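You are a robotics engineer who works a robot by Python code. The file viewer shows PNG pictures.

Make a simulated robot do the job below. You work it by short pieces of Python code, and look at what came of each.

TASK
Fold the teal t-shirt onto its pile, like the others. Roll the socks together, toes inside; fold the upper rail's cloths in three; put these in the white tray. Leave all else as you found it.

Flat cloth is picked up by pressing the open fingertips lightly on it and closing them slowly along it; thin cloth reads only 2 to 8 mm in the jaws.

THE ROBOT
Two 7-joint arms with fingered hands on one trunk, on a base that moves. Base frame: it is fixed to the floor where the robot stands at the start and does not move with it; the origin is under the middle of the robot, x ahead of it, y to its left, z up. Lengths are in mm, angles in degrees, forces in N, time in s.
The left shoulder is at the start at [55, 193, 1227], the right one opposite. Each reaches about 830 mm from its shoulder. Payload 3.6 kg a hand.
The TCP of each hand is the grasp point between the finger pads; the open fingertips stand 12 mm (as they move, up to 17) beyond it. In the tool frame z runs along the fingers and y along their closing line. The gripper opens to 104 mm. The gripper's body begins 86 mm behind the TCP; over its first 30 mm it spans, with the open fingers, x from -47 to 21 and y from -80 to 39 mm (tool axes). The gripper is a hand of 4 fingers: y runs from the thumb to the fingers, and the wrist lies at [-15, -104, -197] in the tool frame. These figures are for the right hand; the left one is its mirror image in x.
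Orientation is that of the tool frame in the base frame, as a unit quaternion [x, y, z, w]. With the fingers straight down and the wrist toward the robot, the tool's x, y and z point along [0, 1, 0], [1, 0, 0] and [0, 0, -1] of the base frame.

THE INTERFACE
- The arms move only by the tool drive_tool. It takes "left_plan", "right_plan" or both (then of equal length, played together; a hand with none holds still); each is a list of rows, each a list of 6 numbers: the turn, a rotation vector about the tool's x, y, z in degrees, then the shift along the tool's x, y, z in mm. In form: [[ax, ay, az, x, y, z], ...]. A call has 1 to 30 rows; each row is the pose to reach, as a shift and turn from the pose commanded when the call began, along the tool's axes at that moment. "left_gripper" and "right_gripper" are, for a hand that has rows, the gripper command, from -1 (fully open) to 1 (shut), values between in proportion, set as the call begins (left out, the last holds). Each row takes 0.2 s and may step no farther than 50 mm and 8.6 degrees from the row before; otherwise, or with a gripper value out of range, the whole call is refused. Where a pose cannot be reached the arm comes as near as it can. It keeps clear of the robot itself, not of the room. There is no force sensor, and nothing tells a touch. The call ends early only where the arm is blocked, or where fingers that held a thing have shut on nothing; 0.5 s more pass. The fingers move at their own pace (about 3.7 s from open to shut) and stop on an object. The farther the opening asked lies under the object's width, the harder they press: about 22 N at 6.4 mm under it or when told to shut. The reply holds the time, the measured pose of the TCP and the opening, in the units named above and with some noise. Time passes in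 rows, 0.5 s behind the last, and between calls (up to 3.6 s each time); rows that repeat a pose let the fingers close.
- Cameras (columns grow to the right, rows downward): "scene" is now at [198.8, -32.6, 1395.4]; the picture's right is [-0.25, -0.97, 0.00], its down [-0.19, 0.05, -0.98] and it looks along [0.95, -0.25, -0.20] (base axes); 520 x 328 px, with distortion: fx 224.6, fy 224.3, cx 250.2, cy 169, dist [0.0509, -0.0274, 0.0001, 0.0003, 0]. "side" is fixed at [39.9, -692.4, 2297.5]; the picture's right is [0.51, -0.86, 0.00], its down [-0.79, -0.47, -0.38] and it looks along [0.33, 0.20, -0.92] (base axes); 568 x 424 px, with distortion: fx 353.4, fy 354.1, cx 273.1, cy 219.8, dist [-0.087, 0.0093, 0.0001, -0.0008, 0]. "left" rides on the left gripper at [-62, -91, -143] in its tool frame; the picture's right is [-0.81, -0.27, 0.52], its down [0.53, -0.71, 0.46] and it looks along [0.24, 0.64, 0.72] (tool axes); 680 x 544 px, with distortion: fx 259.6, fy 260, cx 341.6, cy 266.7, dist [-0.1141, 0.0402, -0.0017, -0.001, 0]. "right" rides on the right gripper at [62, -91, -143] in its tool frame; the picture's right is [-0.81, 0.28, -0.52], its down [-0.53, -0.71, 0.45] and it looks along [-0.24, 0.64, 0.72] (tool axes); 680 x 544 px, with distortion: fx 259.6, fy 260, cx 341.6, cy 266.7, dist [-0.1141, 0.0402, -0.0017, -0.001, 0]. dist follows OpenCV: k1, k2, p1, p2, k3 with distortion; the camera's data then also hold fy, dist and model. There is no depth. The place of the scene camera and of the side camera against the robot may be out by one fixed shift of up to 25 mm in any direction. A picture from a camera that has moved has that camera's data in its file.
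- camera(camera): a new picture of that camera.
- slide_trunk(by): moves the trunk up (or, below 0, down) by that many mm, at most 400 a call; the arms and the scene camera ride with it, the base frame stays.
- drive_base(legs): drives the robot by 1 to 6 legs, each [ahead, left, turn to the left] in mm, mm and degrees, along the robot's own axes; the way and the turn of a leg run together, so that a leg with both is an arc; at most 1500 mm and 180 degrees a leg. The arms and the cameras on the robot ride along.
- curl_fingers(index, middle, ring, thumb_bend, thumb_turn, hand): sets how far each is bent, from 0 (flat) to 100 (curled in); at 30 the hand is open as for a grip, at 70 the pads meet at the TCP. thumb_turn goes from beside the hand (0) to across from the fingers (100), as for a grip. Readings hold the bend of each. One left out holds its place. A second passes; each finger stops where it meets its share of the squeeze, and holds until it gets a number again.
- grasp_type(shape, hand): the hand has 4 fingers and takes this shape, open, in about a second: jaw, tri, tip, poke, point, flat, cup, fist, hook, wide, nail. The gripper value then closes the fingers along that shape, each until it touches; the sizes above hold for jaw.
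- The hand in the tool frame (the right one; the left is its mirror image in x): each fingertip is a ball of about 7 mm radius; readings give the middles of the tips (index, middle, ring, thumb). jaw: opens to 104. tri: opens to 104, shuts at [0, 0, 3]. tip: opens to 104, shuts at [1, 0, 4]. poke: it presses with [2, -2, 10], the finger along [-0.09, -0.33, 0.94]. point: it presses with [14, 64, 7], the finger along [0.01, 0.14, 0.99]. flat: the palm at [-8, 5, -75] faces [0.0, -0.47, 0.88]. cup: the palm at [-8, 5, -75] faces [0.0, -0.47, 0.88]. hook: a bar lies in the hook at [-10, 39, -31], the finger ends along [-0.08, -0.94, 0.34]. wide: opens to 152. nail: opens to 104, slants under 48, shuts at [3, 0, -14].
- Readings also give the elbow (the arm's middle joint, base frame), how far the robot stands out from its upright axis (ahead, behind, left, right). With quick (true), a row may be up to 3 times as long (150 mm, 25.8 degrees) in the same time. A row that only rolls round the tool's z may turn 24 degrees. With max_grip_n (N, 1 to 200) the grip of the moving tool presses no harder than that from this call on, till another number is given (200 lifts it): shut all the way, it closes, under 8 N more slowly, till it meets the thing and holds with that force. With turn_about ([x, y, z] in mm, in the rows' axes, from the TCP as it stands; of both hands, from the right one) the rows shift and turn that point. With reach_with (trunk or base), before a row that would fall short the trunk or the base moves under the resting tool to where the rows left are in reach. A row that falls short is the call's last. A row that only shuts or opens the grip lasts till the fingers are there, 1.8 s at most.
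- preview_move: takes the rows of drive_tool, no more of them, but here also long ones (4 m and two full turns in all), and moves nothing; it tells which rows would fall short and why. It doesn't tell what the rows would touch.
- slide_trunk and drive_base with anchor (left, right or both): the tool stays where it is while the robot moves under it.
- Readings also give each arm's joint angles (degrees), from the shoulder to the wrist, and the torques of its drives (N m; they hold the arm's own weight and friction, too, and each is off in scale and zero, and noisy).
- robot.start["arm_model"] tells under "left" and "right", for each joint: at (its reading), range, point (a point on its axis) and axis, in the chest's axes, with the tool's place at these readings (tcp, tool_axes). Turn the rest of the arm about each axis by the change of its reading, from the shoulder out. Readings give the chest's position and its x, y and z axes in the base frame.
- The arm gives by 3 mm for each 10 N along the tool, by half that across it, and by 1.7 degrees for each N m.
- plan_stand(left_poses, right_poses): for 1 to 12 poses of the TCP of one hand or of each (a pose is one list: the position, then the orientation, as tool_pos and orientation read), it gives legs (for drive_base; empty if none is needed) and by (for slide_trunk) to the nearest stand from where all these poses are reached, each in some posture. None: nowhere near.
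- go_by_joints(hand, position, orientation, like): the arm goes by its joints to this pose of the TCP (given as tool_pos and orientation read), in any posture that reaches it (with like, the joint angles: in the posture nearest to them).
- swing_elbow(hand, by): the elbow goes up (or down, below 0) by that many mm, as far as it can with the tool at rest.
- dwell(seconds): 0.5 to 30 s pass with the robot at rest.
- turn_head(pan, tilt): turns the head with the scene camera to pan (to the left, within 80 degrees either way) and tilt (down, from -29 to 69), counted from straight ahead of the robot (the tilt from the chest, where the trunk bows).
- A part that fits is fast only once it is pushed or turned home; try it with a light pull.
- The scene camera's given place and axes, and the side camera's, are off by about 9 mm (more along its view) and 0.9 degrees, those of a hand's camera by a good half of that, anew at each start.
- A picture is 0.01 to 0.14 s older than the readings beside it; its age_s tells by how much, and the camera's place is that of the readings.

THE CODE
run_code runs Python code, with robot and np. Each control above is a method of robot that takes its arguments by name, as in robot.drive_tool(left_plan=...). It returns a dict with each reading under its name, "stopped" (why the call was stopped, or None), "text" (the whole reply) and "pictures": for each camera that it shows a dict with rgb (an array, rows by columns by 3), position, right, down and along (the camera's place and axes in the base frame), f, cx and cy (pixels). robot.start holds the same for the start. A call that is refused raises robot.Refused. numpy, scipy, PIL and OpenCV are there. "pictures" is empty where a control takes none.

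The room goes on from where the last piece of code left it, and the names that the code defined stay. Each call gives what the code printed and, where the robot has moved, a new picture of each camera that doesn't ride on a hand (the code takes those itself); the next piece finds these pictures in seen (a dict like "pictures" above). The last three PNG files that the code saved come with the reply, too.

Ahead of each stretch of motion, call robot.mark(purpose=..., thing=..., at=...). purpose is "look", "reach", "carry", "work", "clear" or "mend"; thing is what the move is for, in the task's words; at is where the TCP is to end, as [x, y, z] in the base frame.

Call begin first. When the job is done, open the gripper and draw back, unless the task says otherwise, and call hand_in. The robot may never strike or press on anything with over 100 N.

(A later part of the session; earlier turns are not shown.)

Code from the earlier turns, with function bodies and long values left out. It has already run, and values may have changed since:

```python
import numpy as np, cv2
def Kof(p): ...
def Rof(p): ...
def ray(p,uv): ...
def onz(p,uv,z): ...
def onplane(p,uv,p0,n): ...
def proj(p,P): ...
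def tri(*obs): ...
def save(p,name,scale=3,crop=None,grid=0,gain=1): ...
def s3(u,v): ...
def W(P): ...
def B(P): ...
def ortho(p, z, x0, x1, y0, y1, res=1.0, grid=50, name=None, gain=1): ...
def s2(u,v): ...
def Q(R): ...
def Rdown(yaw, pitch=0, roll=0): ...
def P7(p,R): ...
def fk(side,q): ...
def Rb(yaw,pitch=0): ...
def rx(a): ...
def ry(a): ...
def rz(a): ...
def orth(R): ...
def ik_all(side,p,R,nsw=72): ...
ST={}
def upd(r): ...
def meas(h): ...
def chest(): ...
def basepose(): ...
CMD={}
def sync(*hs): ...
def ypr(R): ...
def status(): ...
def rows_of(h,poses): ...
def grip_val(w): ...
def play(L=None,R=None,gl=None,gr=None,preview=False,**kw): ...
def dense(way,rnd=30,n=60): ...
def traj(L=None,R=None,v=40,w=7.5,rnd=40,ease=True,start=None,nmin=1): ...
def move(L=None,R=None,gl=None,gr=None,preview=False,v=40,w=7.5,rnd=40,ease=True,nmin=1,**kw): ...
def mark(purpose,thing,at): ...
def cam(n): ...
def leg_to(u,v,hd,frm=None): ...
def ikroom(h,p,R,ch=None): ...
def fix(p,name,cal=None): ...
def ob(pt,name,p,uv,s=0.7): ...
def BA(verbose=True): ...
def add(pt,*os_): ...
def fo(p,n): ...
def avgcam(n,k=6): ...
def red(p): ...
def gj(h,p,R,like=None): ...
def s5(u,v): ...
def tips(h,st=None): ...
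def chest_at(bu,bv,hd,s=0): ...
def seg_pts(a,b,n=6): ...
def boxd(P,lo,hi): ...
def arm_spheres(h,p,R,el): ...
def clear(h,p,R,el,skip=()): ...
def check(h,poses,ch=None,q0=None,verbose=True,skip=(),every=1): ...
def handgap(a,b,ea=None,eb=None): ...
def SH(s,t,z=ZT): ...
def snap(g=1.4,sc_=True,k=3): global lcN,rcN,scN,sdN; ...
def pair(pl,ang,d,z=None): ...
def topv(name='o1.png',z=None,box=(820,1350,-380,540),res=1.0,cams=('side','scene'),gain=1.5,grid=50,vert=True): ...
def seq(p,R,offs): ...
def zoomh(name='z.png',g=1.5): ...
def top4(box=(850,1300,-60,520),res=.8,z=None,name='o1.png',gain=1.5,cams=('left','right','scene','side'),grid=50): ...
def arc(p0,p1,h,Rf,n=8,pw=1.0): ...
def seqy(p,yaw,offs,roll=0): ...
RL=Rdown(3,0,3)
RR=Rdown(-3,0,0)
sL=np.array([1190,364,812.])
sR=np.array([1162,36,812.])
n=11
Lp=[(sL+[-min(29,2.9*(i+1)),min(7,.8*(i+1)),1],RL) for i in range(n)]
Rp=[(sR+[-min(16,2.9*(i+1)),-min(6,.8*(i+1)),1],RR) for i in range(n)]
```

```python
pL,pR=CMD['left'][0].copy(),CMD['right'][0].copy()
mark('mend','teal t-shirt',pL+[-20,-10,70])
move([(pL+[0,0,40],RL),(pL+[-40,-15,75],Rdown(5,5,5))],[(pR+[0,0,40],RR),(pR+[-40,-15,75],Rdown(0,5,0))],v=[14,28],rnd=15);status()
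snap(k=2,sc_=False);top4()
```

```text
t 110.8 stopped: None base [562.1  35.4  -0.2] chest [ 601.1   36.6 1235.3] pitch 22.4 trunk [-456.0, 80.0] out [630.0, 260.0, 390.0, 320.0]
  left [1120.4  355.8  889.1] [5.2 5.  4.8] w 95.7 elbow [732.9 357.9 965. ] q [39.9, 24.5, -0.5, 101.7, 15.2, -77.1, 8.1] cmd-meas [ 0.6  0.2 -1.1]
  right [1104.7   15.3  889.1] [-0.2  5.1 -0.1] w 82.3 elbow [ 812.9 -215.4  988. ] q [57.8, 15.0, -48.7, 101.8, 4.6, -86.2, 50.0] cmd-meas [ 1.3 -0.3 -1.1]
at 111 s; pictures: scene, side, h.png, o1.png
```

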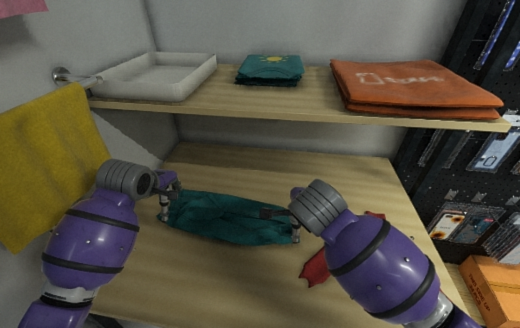

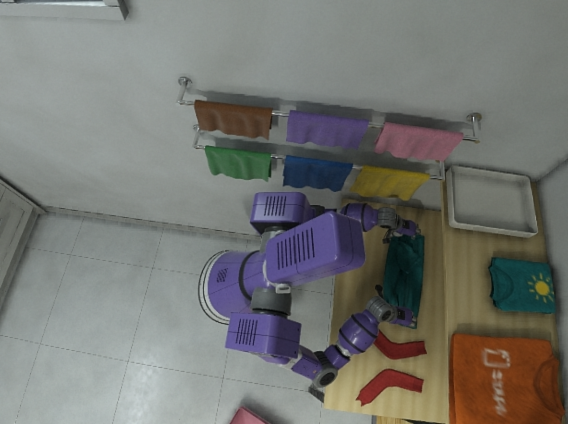

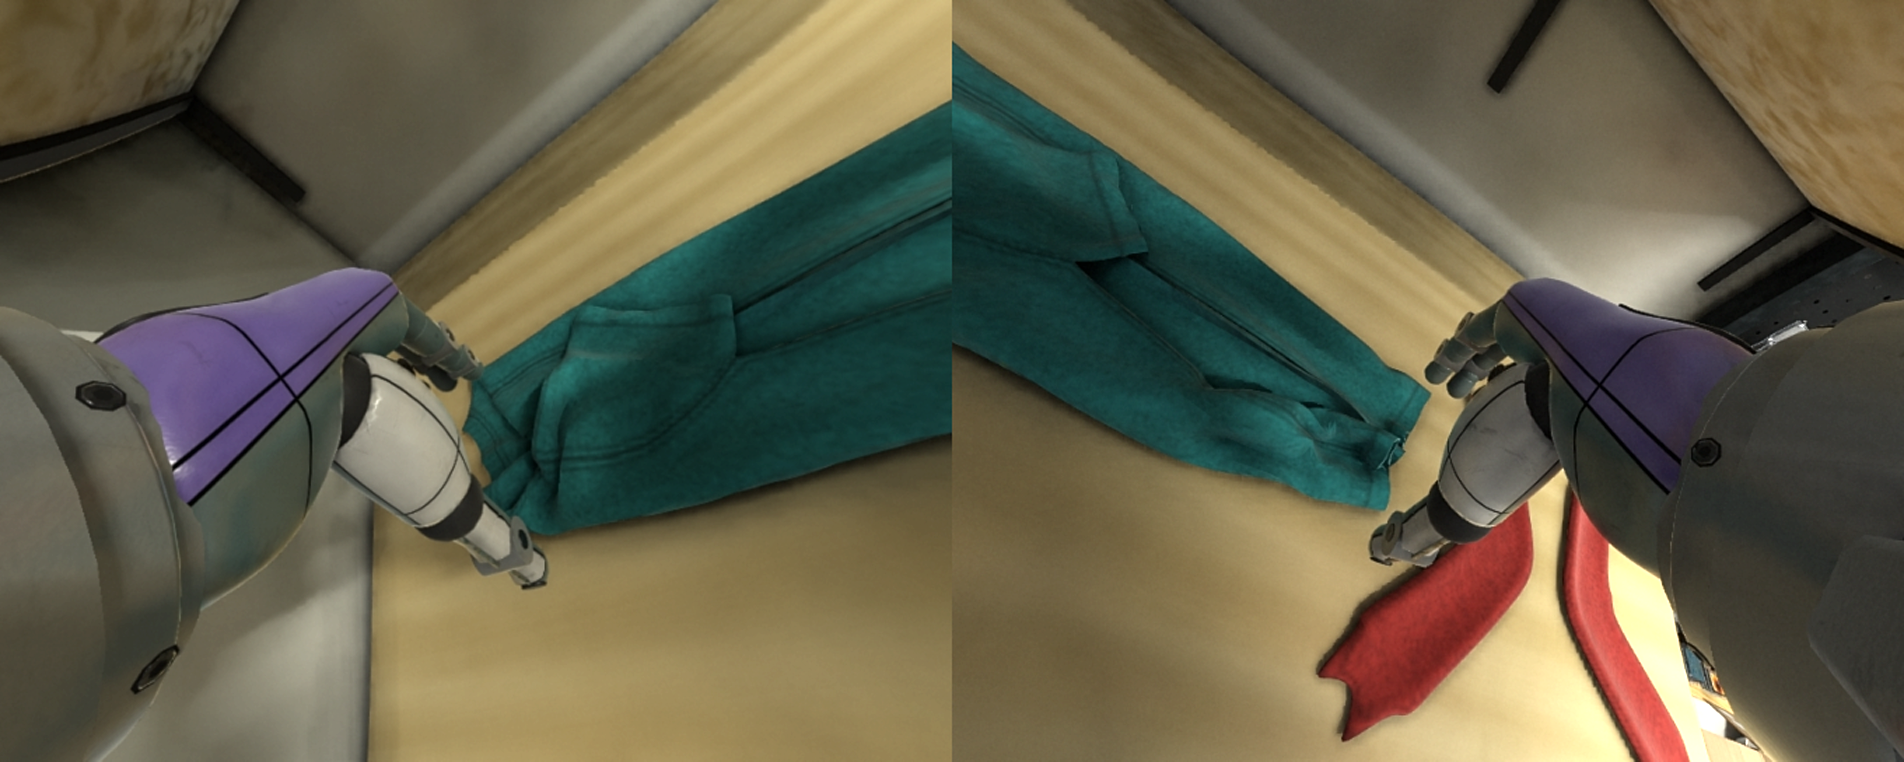

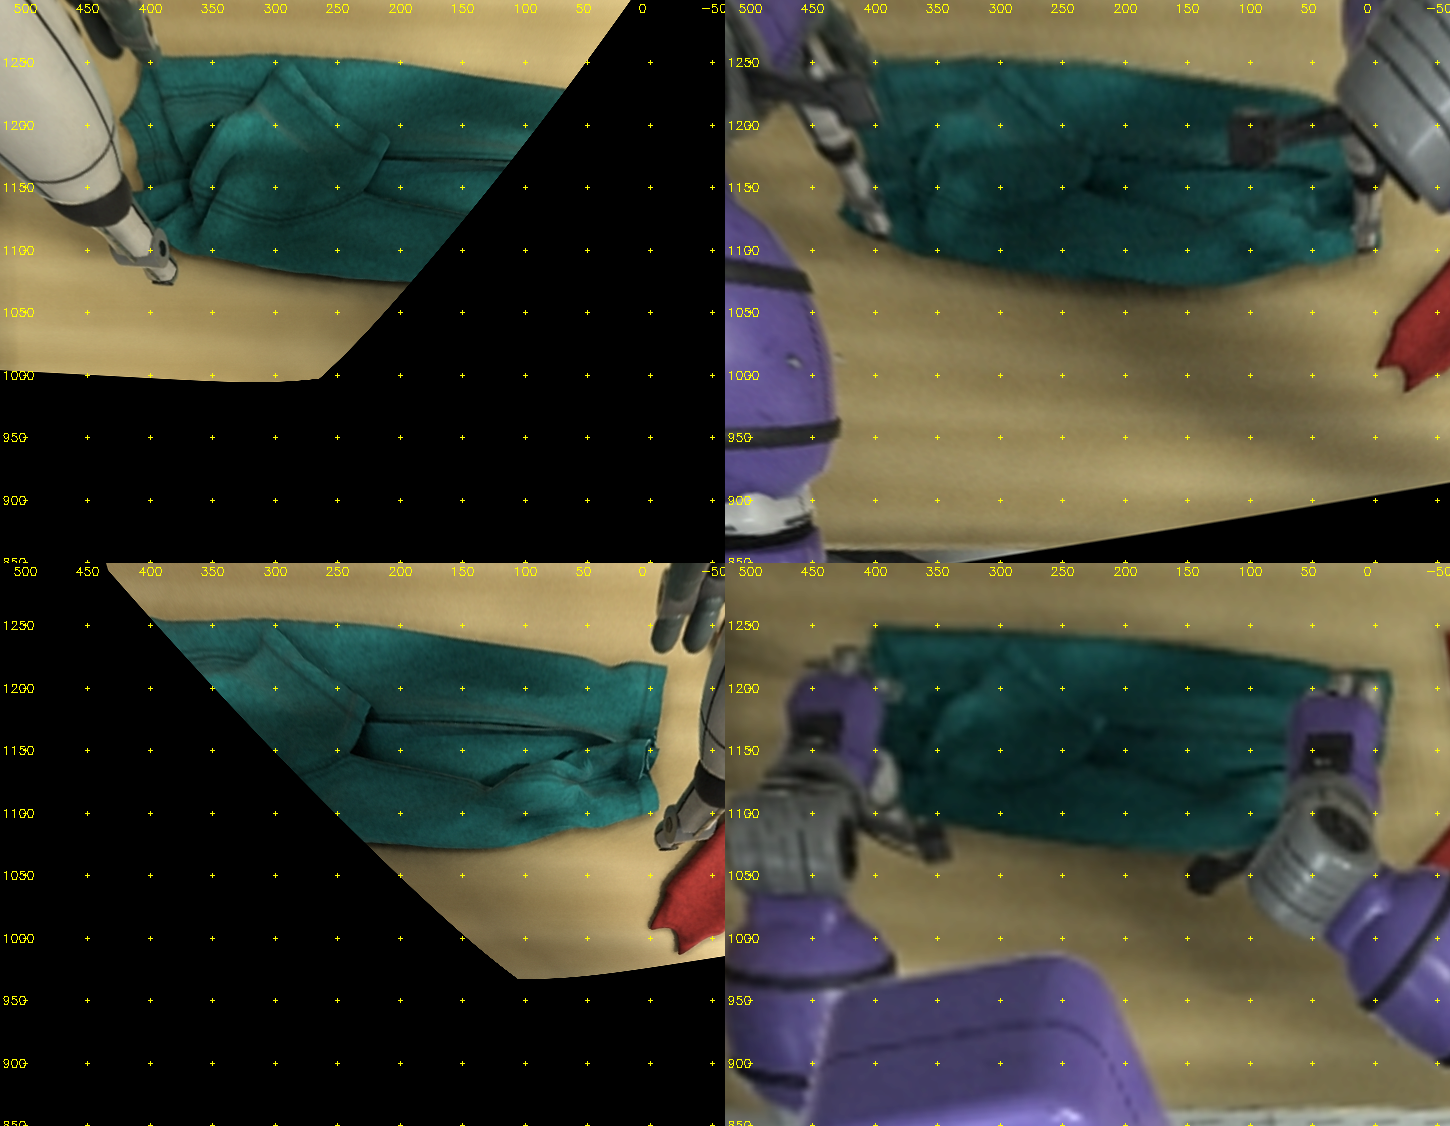

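```python
RL=Rdown(3,0,3);RR=Rdown(-3,0,0)
sL=np.array([1133,345,818.]);sR=np.array([1116,44,817.])
mark('mend','teal t-shirt',sL+[-45,0,0])
move([(sL+[0,0,25],RL)],[(sR+[0,0,25],RR)],gl=grip_val(12),gr=grip_val(12),nmin=13)
print(ST['left_gripper_width'],ST['right_gripper_width'])
move([(sL,RL),(sL+[-45,4,0],RL)],[(sR,RR),(sR+[-45,-3,0],RR)],v=[9,8],rnd=3);status()
snap(k=2,sc_=False);top4()
```

```text
11.6 11.2
t 116.2 stopped: None base [562.1  35.4  -0.2] chest [ 601.1   36.6 1234.7] pitch 22.5 trunk [-456.0, 80.0] out [580.0, 260.0, 390.0, 300.0]
  left [1087.2  348.8  819. ] [2.8 0.3 3.1] w 11.2 elbow [699.8 356.6 952. ] q [32.8, 24.1, -0.4, 98.7, 18.0, -71.3, 6.0] cmd-meas [ 0.8  0.2 -1. ]
  right [1070.1   41.7  817.5] [-3.2  0.2  0.1] w 11.3 elbow [ 788.9 -192.3  966. ] q [52.1, 10.9, -52.4, 95.5, -0.5, -83.8, 55.9] cmd-meas [ 0.9 -0.7 -0.5]
at 116 s; pictures: scene, side, h.png, o1.png
```

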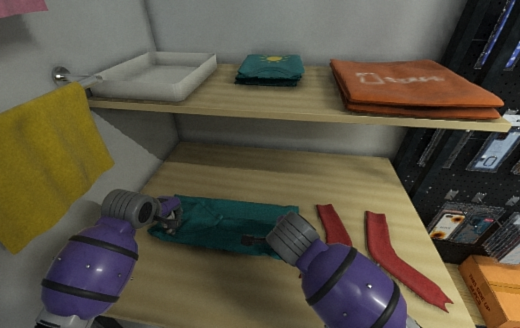

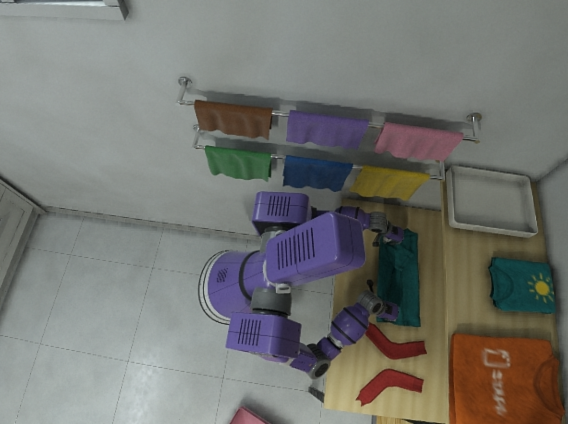

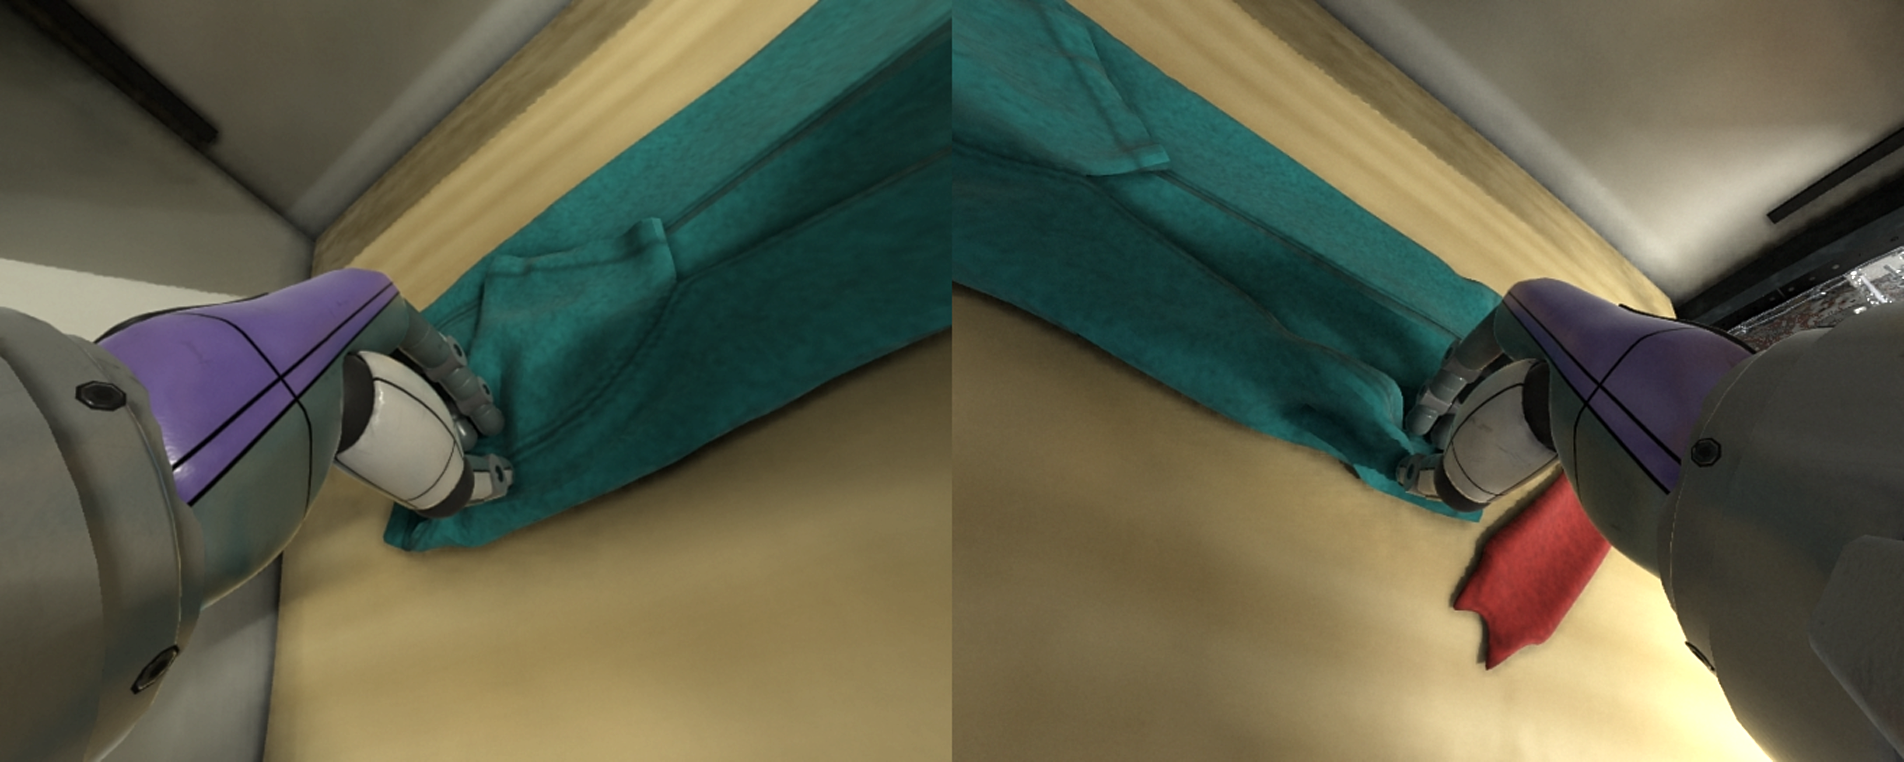

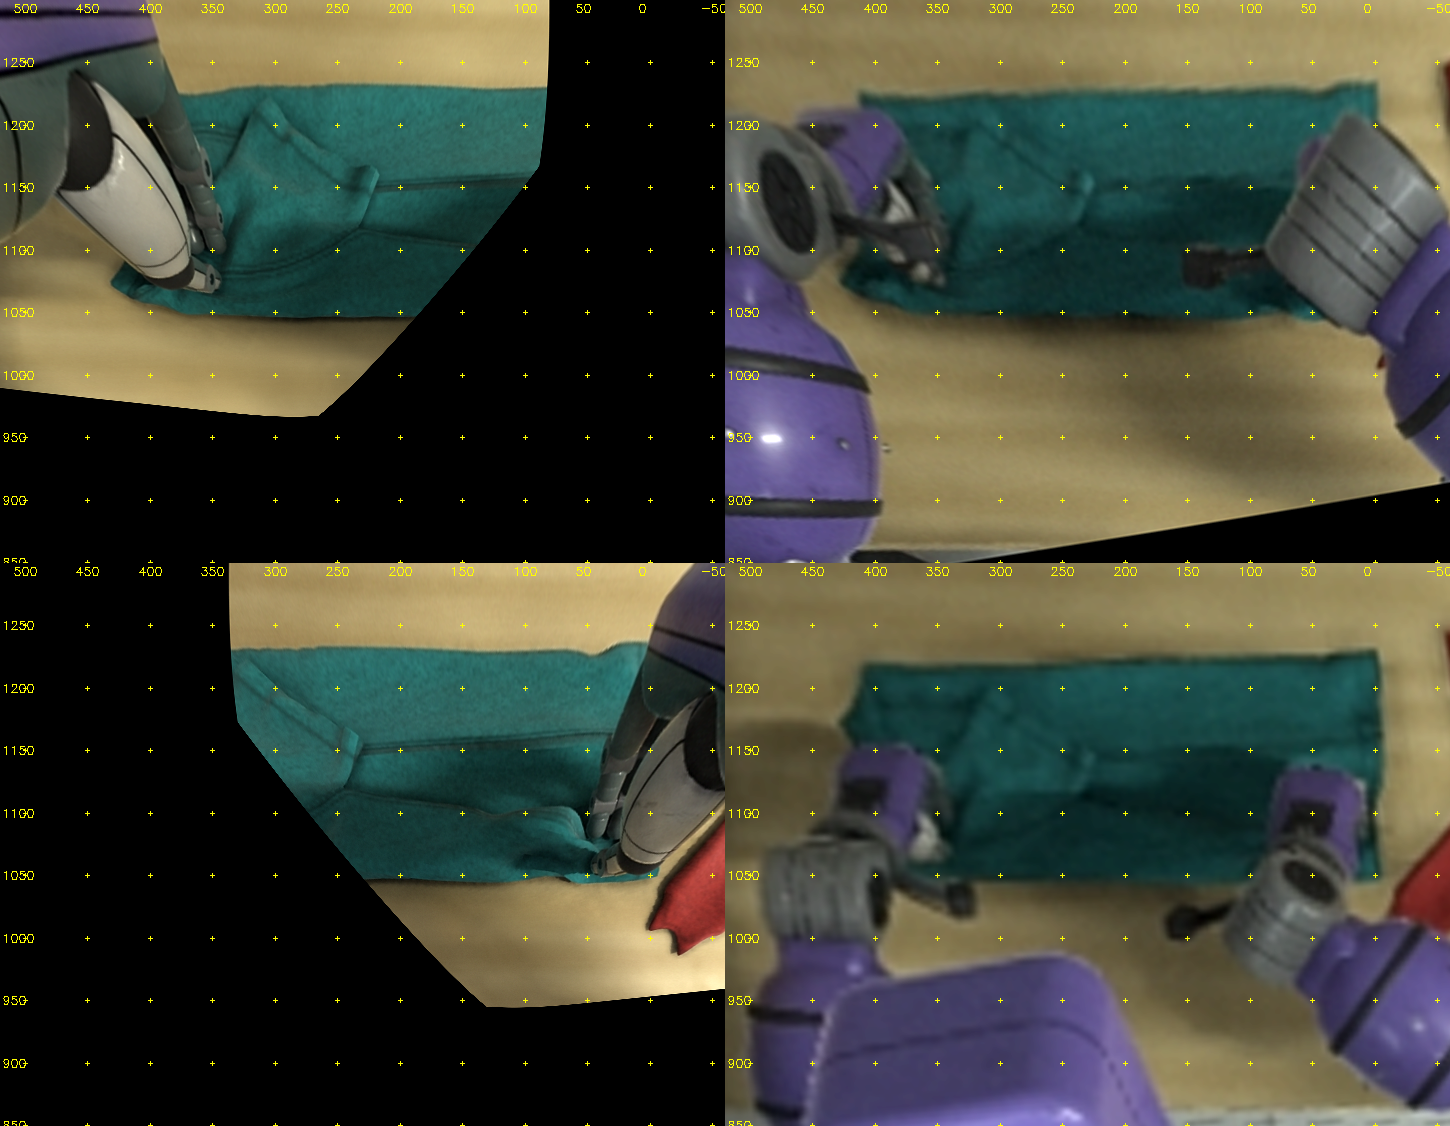

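```python
pL,pR=CMD['left'][0].copy(),CMD['right'][0].copy()
mark('reach','teal t-shirt',[1145,390,865])
move([(pL+[0,0,32],RL),([1140,385,868],Rdown(25,0,8))],[(pR+[0,0,32],RR),([1128,30,868],Rdown(45,0,-8))],v=[14,28],rnd=20,gl=grip_val(4),gr=grip_val(4));status()
snap(k=2,sc_=False);top4()
```

```text
!!! stopped in row 8 (left hand): the held thing left the tool; the commanded pose is now the measured one ['stopped in row 8 (left hand): the held thing left the tool; the commanded pose is now the measured one']
Traceback (most recent call last):
  File "code48", line 4, in <module>
    move([(pL+[0,0,32],RL),([1140,385,868],Rdown(25,0,8))],[(pR+[0,0,32],RR),([1128,30,868],Rdown(45,0,-8))],v=[14,28],rnd=20,gl=grip_val(4),gr=grip_val(4));status()
    ~~~~^^^^^^^^^^^^^^^^^^^^^^^^^^^^^^^^^^^^^^^^^^^^^^^^^^^^^^^^^^^^^^^^^^^^^^^^^^^^^^^^^^^^^^^^^^^^^^^^^^^^^^^^^^^^^^^^^^^^^^^^^^^^^^^^^^^^^^^^^^^^^^^^^^^^
RuntimeError: stopped
at 118 s; pictures: scene, side
```

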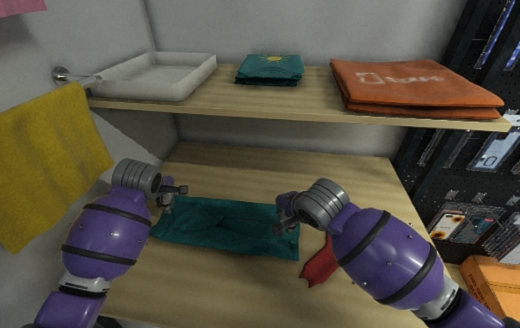

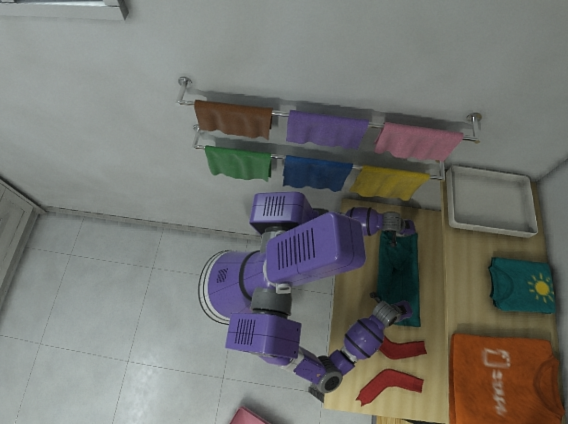

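```python
status();snap(k=2,sc_=False);top4()
```

```text
t 118.1 stopped: stopped in row 8 (left hand): the held thing left the tool; the commanded pose is now the measured one base [562.1  35.4  -0.2] chest [ 601.7   36.4 1234.5] pitch 22.5 trunk [-455.0, 81.0] out [600.0, 260.0, 380.0, 340.0]
  left [1119.6  370.2  862.3] [16.6 -0.4  6. ] w 5.2 elbow [749.  344.6 966. ] q [43.0, 22.0, -2.1, 95.2, 6.4, -81.5, 16.4] cmd-meas [0. 0. 0.]
  right [1105.9   33.7  861.2] [26.6  0.5 -5.2] w 4.7 elbow [ 827.3 -230.1 1004. ] q [62.3, 17.9, -53.1, 95.0, 21.4, -73.4, 26.3] cmd-meas [0. 0. 0.]
at 118 s; pictures: h.png, o1.png
```

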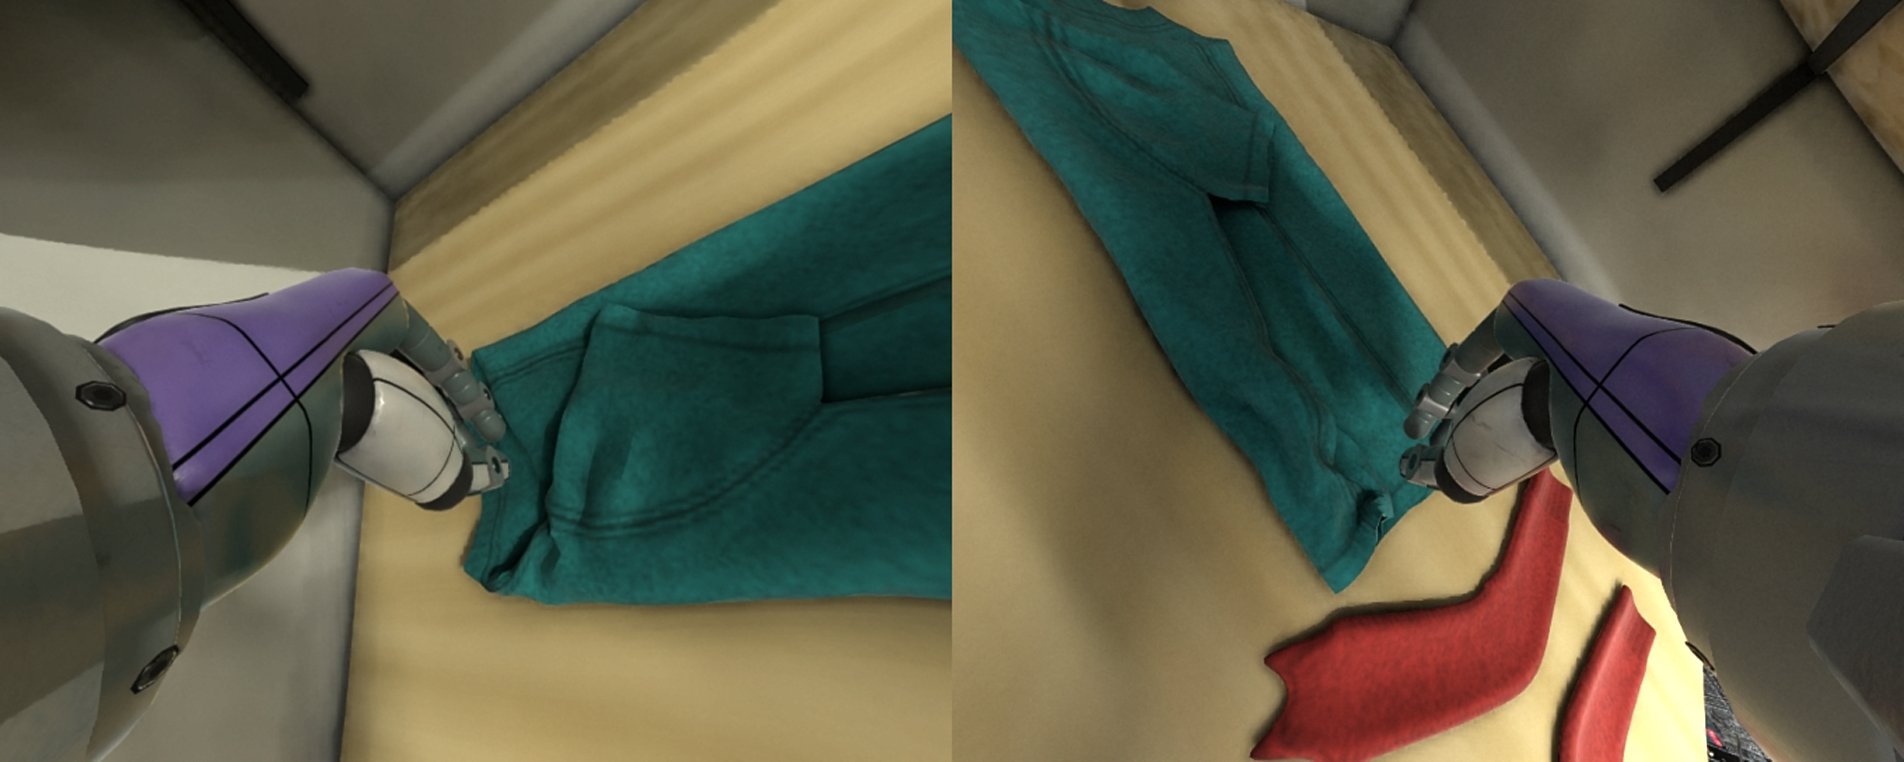

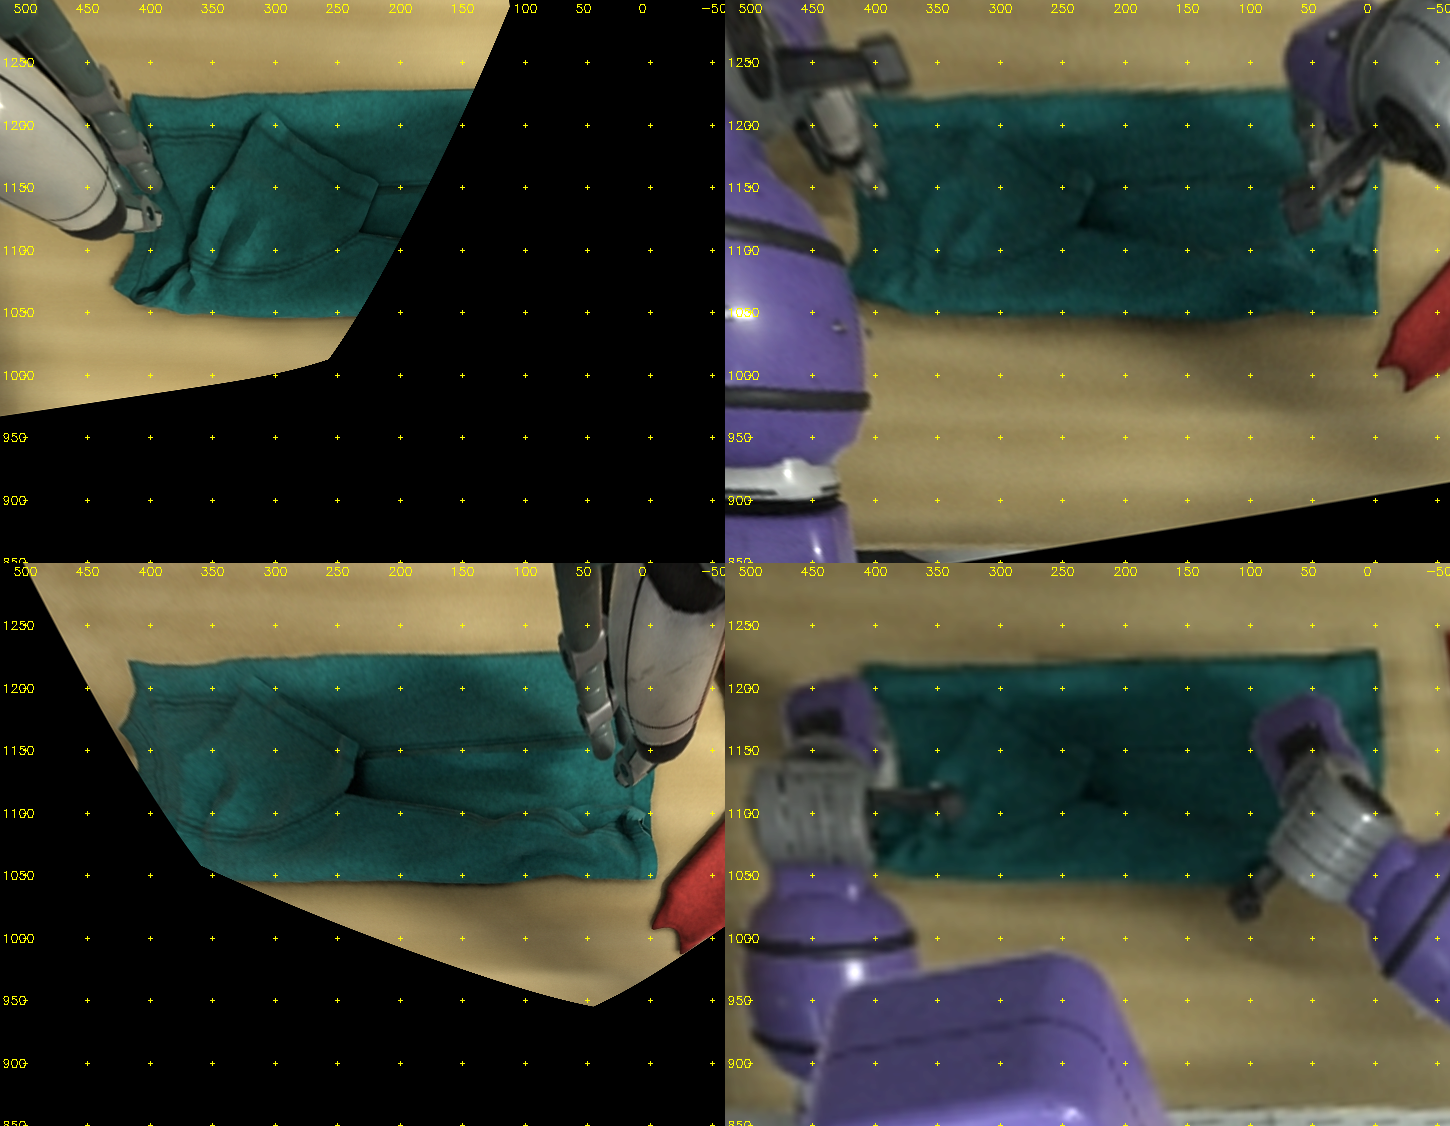

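```python
def rotway(z):
    Lw=[];Rw=[]
    for f in np.linspace(0,1,9):
        ph=np.radians(91-71*f);c=np.array([1128-30*f,213+np.interp(f,[0,.3,.7,1],[0,28,30,18]),z]);d=np.array([np.cos(ph),np.sin(ph),0])*(178.5+2*min(1,4*f))
        Lw.append((c+d,Rdown(38-43*f,1+7*f,8)));Rw.append((c-d,Rdown(65-40*f,1,-8)))
    return Lw,Rw
Lw,Rw=rotway(810)
up=lambda w,h:(w[0]+[0,0,h],w[1])
a,b_=traj([up(Lw[0],35),up(Lw[0],10)]+Lw,[up(Rw[0],35),up(Rw[0],10)]+Rw,v=[25,15,6]+[16]*8,rnd=10)
print(len(a));wl,el=check('left',a,every=4);wr,er=check('right',b_,every=4);print(min(handgap(x,y,e1,e2) for x,y,e1,e2 in zip(a,b_,el,er)))
```

```text
26
l 0 [1120.  372.  861.] [19. -0.  6.] d 450 q [ 43.  20.  -1.  95.   4. -82.  17.] el [751. 337. 963.] m 33 clr 47 low 8
l 4 [1124.  388.  847.] [35.  1.  8.] d 469 q [ 46.  18.  -3.  89.  -9. -84.  32.] el [764. 323. 965.] m 31 clr 58 low 3
l 8 [1126.  392.  812.] [38.  1.  8.] d 489 q [ 45.  17.  -5.  83. -11. -79.  37.] el [763. 318. 962.] m 36 clr 51 table 4
l 12 [1167.  407.  810.] [28.  3.  8.] d 519 q [ 51.  20.  -6.  73.  -5. -68.  28.] el [785. 330. 981.] m 43 clr 47 low 8
l 16 [1209.  395.  810.] [18.  4.  8.] d 544 q [ 57.  19.  -8.  62.   0. -58.  19.] el [811. 327. 998.] m 42 clr 44 low 0
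l 20 [1244.  358.  810.] [7. 6. 8.] d 562 q [ 62.  16. -10.  54.   6. -50.   8.] el [ 834.  312. 1013.] m 39 clr 50 table 4
l 24 [1266.  300.  810.] [-4.  8.  8.] d 570 q [ 65.  12. -10.  49.  10. -45.  -4.] el [ 847.  288. 1018.] m 35 clr 50 table 4
r 0 [1108.   34.  860.] [30.  1. -5.] d 452 q [ 62.  18. -53.  94.  24. -71.  22.] el [ 828. -232. 1005.] m 41 clr 99 table 4
r 4 [1127.   34.  847.] [59.  1. -8.] d 490 q [ 67.  20. -53.  82.  49. -59. -18.] el [ 843. -240. 1023.] m 43 clr 86 table 4
r 8 [1130.   35.  812.] [65.  1. -8.] d 513 q [ 66.  18. -53.  75.  54. -55. -30.] el [ 841. -231. 1018.] m 41 clr 51 table 4
r 12 [1075.   60.  810.] [56.  1. -8.] d 463 q [ 57.  19. -54.  91.  35. -59.  -7.] el [ 808. -234.  988.] m 42 clr 49 table 4
r 16 [1020.   89.  810.] [47.  1. -8.] d 424 q [ 50.  16. -56. 102.  17. -68.  11.] el [ 776. -218.  962.] m 39 clr 49 table 4
r 20 [969. 125. 810.] [36.  1. -8.] d 407 q [ 44.   9. -60. 106.   0. -77.  25.] el [ 747. -180.  941.] m 32 clr 49 table 4
r 24 [932. 164. 810.] [26.  1. -8.] d 417 q [ 39.   0. -64. 104. -14. -85.  36.] el [ 721. -130.  931.] m 23 clr 49 table 4
44.95923722231707
at 118 s; pictures: none, as the robot has not moved
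```

```python
mark('work','teal t-shirt',Lw[-1][0])
play(a,b_);status();snap(k=2,sc_=False);top4(box=(850,1380,-60,520))
```

```text
t 123.7 stopped: None base [562.1  35.4  -0.2] chest [ 600.6   36.3 1234.6] pitch 22.5 trunk [-455.0, 81.0] out [750.0, 260.0, 330.0, 260.0]
  left [1267.5  293.5  813.9] [-5.1  8.   8. ] w 4.5 elbow [ 847.9  293.5 1022. ] q [65.3, 13.3, -14.5, 49.1, 13.6, -44.6, -2.7] cmd-meas [ 0.1 -0.7 -3.9]
  right [928.4 168.9 813.5] [25.1  1.1 -8. ] w 4.2 elbow [ 732.6 -129.8  936. ] q [41.7, 0.1, -67.2, 103.5, -13.1, -87.3, 39.9] cmd-meas [-0.   0.4 -3.5]
at 124 s; pictures: scene, side, h.png, o1.png
```

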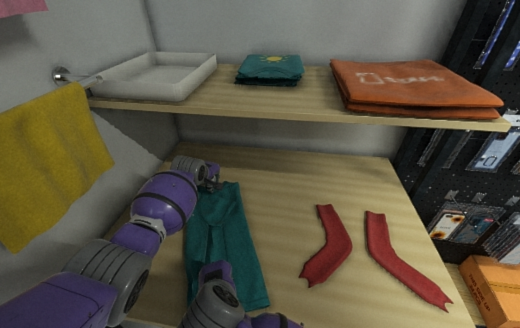

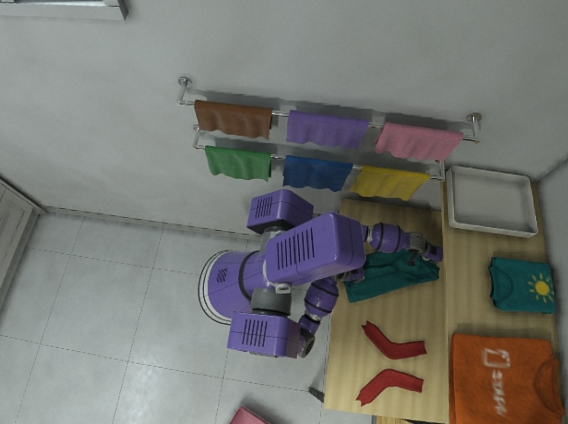

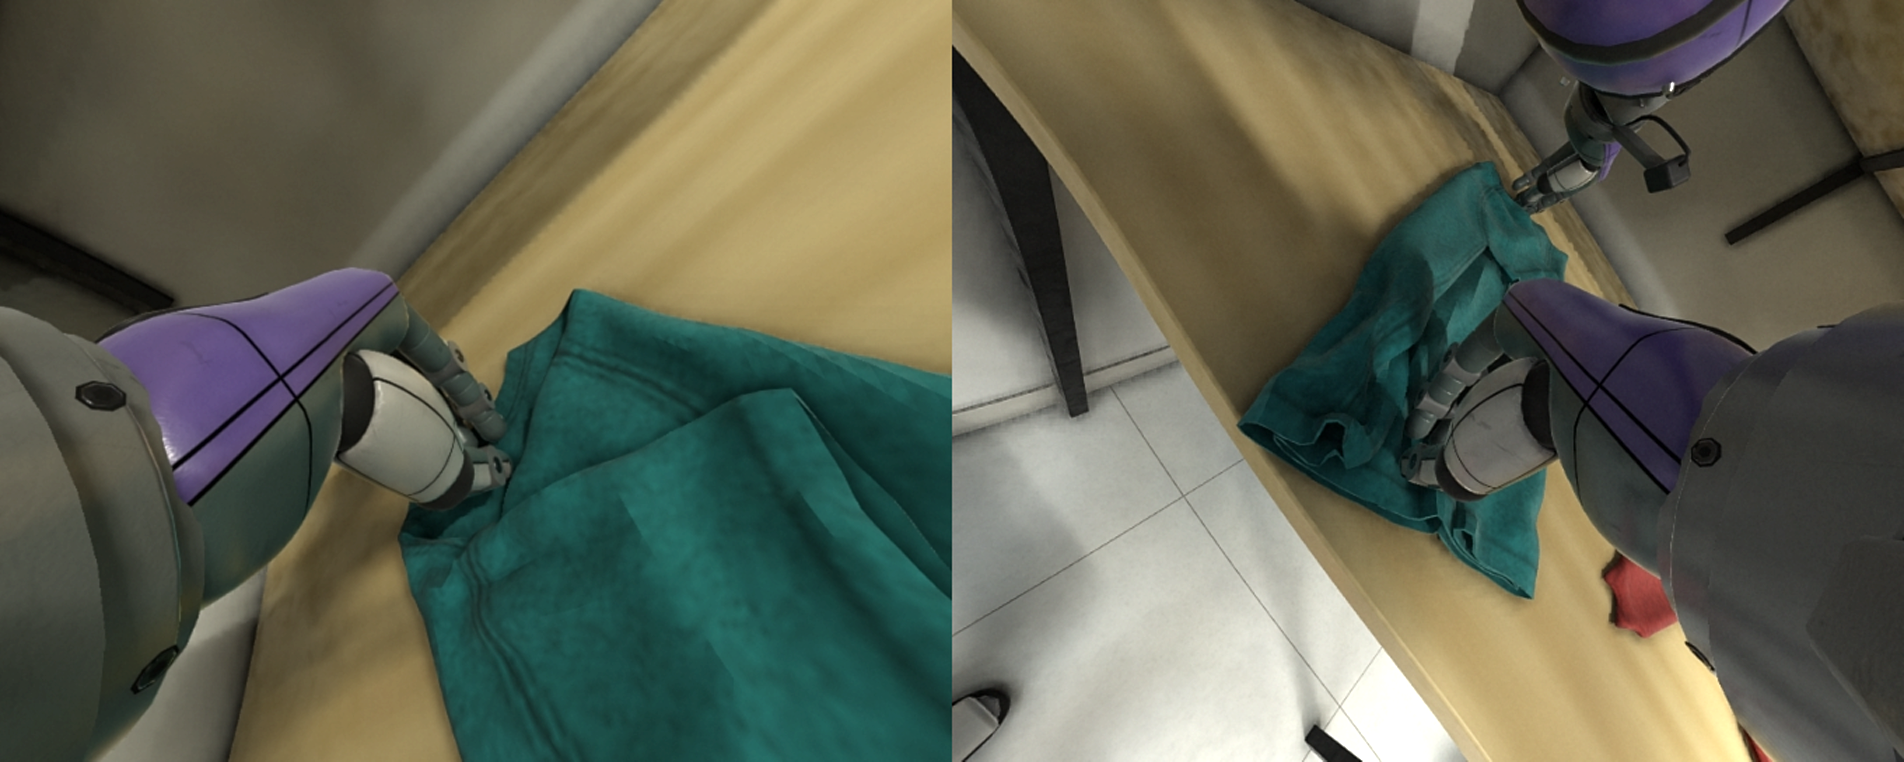

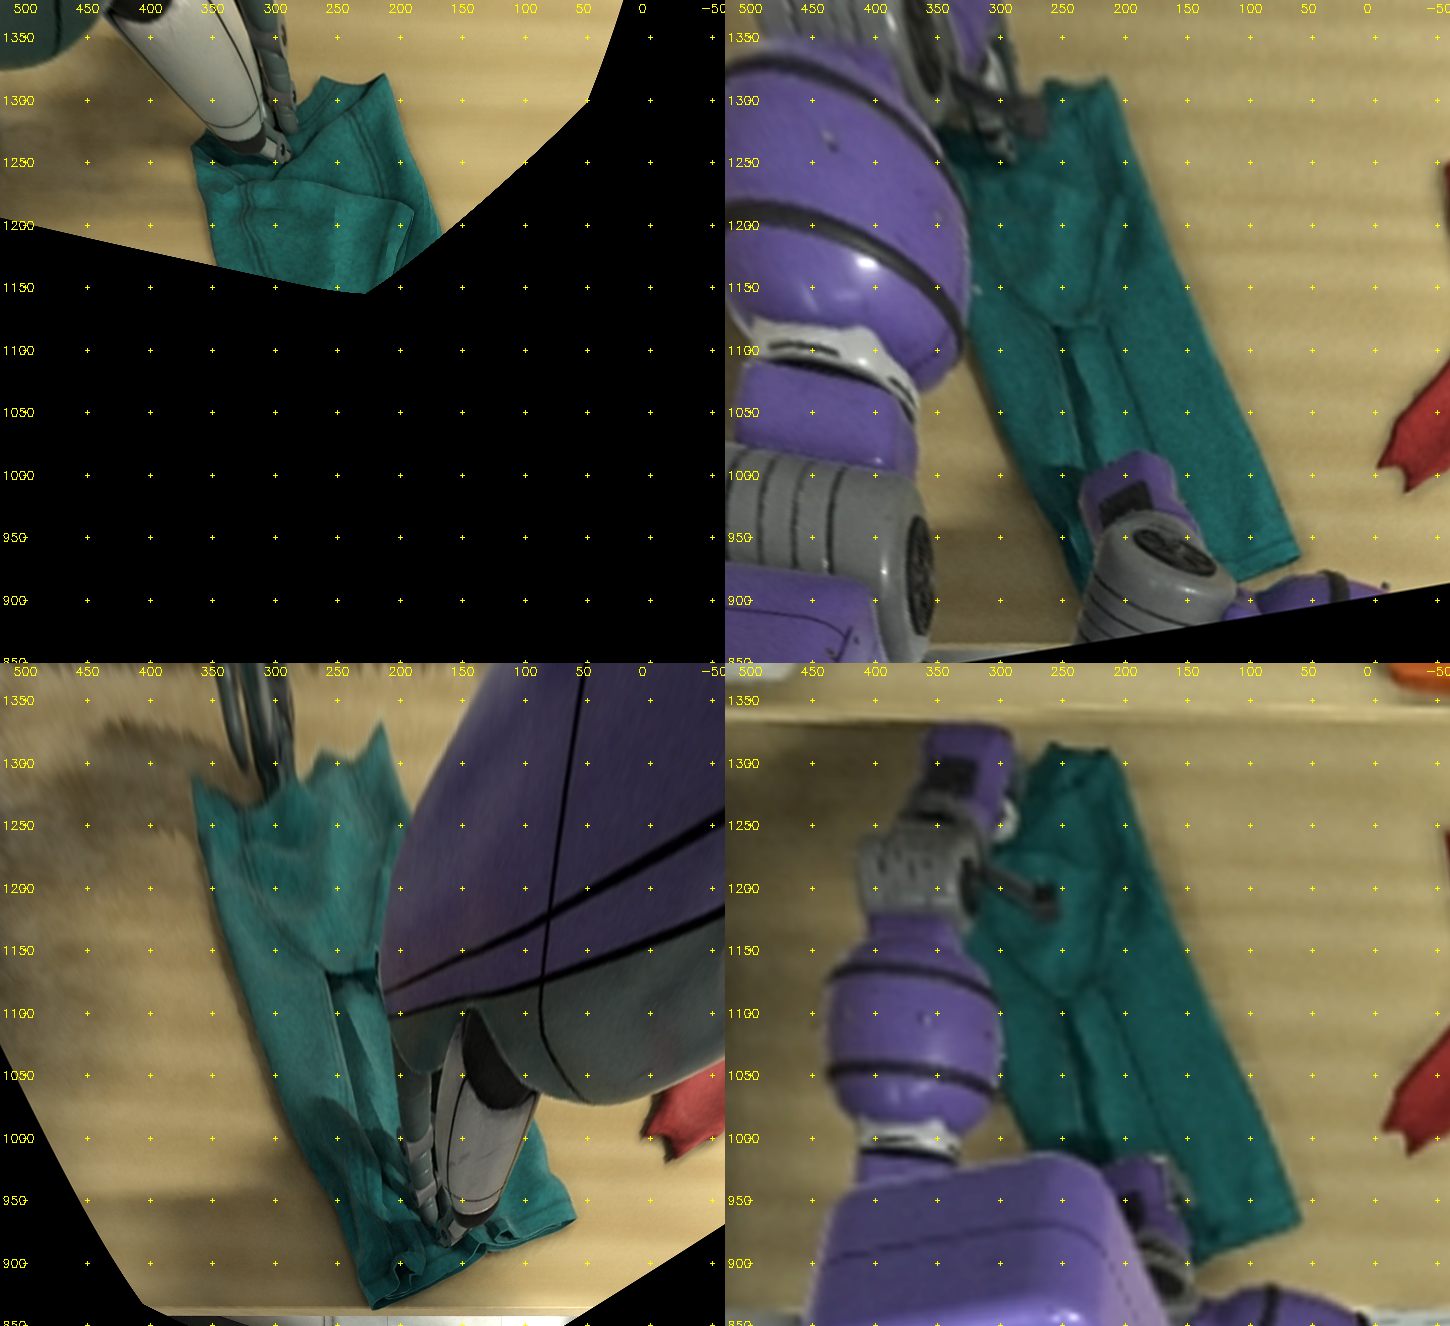

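```python
def rebase(p,R,new,old=None):
    old=basepose() if old is None else old
    Rz=rz(np.radians(old[2]-new[2]));return Rz@(np.array(p,float)-[new[0],new[1],0])+[old[0],old[1],0],Rz@R
NB=(590,40,20)
gL=np.array([890,206,809.]);gR=np.array([941,88,809.]);RL=Rdown(9,1,-4);RR=Rdown(33,1,4)
print(handgap((gL,RL),(gR,RR)))
hl=rebase(gL+[5,0,55],RL,NB);hr=rebase(gR+[5,0,55],RR,NB)
pL,RLc=CMD['left'];pR,RRc=CMD['right']
a,b_=traj([(pL+[0,0,35],RLc),(pL+[-180,-60,65],Rdown(-8,3,2)),hl],[(pR+[0,0,35],RRc),(pR+[-15,-150,60],Rdown(18,1,0)),hr],v=[16,45,45],rnd=40)
wl,el=check('left',a,every=4);wr,er=check('right',b_,every=4);print(min(handgap(x,y,e1,e2) for x,y,e1,e2 in zip(a,b_,el,er)))
```

```text
22.07452709443855
l 0 [1268.  293.  818.] [-5.  8.  8.] d 568 q [ 65.  13. -15.  50.  13. -45.  -2.] el [ 848.  294. 1022.] m 36 clr 57 table 4
l 4 [1173.  261.  861.] [-7.  5.  5.] d 469 q [ 48.  16.  -9.  89.  13. -70.   1.] el [775. 309. 967.] m 39 clr 89 low 5
l 8 [1023.  181.  871.] [-9.  2. -0.] d 338 q [ 27.  11. -10. 123.   9. -86.   7.] el [672. 282. 923.] m 21 clr 109 table 4
l 12 [906.  86. 864.] [-11.   1.  -4.] d 268 q [  9.   3. -24. 138.  -7. -87.  12.] el [572. 233. 917.] m 6 clr 101 table 4
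r 0 [928. 169. 818.] [25.  1. -8.] d 416 q [ 43.   0. -68. 104. -12. -88.  41.] el [ 737. -130.  938.] m 23 clr 57 table 4
r 4 [920.  90. 858.] [21.  1. -4.] d 336 q [ 38.  11. -59. 124.  -7. -94.  38.] el [ 718. -193.  932.] m 20 clr 97 table 4
r 8 [913.  -2. 868.] [16.  1.  1.] d 277 q [ 34.  30. -50. 137.   4. -90.  44.] el [ 695. -292.  955.] m 7 clr 106 table 4
r 12 [913. -42. 864.] [13.  1.  4.] d 265 q [ 30.  38. -44. 139.   9. -83.  47.] el [ 672. -331.  972.] m 5 clr 101 table 4
22.074527094438523
at 124 s; pictures: none, as the robot has not moved
```

```python
av=np.array([.93,.367,0]);bv=np.array([-.367,.93,0])
eL=gL+378*av+[0,0,26];eR=gR+378*av+[0,0,26]
for NB,s in(((575,38,21),0),((565,36,21),-70),((575,45,22),-70),((565,45,22),-100)):
    ch=chest_at(*NB,s);out=[]
    for h,p,R in(('left',gL,RL),('right',gR,RR),('left',eL,Rdown(9,5,-4)),('right',eR,Rdown(33,5,4)),('left',eL,Rdown(9,20,-4)),('right',eR,Rdown(33,20,4))):
        out.append(round(ikroom(h,p,R,ch)[1]))
    print(NB,s,out)
```

```text
(575, 38, 21) 0 [314, 308, 606, 607, 580, 581]
(565, 36, 21) -70 [264, 254, 579, 580, 547, 548]
(575, 45, 22) -70 [259, 241, 571, 564, 540, 532]
(565, 45, 22) -100 [246, 224, 568, 559, 533, 525]
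at 124 s; pictures: none, as the robot has not moved
```

```python
NB=(573,38,21)
hl=rebase(gL+[10,3,50],RL,NB);hr=rebase(gR+[10,3,50],RR,NB)
mark('reach','teal t-shirt',gL)
move([(pL+[0,0,35],RLc),(pL+[-180,-60,65],Rdown(-8,3,2)),hl],[(pR+[0,0,35],RRc),(pR+[-5,-150,55],Rdown(18,1,0)),hr],v=[16,45,45],rnd=40,gl=grip_val(26),gr=grip_val(26))
r=upd(robot.drive_base(legs=[leg_to(*NB)]));sync()
r=upd(robot.turn_head(pan=0,tilt=50));status()
snap(k=2,sc_=False);top4(box=(830,1380,-20,480))
```

```text
t 129.8 stopped: None base [575.2  37.1  21.2] chest [ 609.6   52.  1234.8] pitch 22.5 trunk [-456.0, 80.0] out [430.0, 260.0, 320.0, 430.0]
  left [900.2 207.9 859.1] [ 9.1  1.1 -3.8] w 25.9 elbow [543.6 294.  919. ] q [19.2, 13.3, -31.9, 133.7, -2.3, -87.2, 24.8] cmd-meas [-0.1 -0.3  0. ]
  right [951.5  89.4 859.5] [33.   1.3  4. ] w 23.9 elbow [ 800.1 -258.8  966. ] q [27.7, 35.4, -38.4, 135.8, 10.0, -81.6, 42.6] cmd-meas [-0.1 -0.2  0.1]
at 130 s; pictures: scene, side, h.png, o1.png
```

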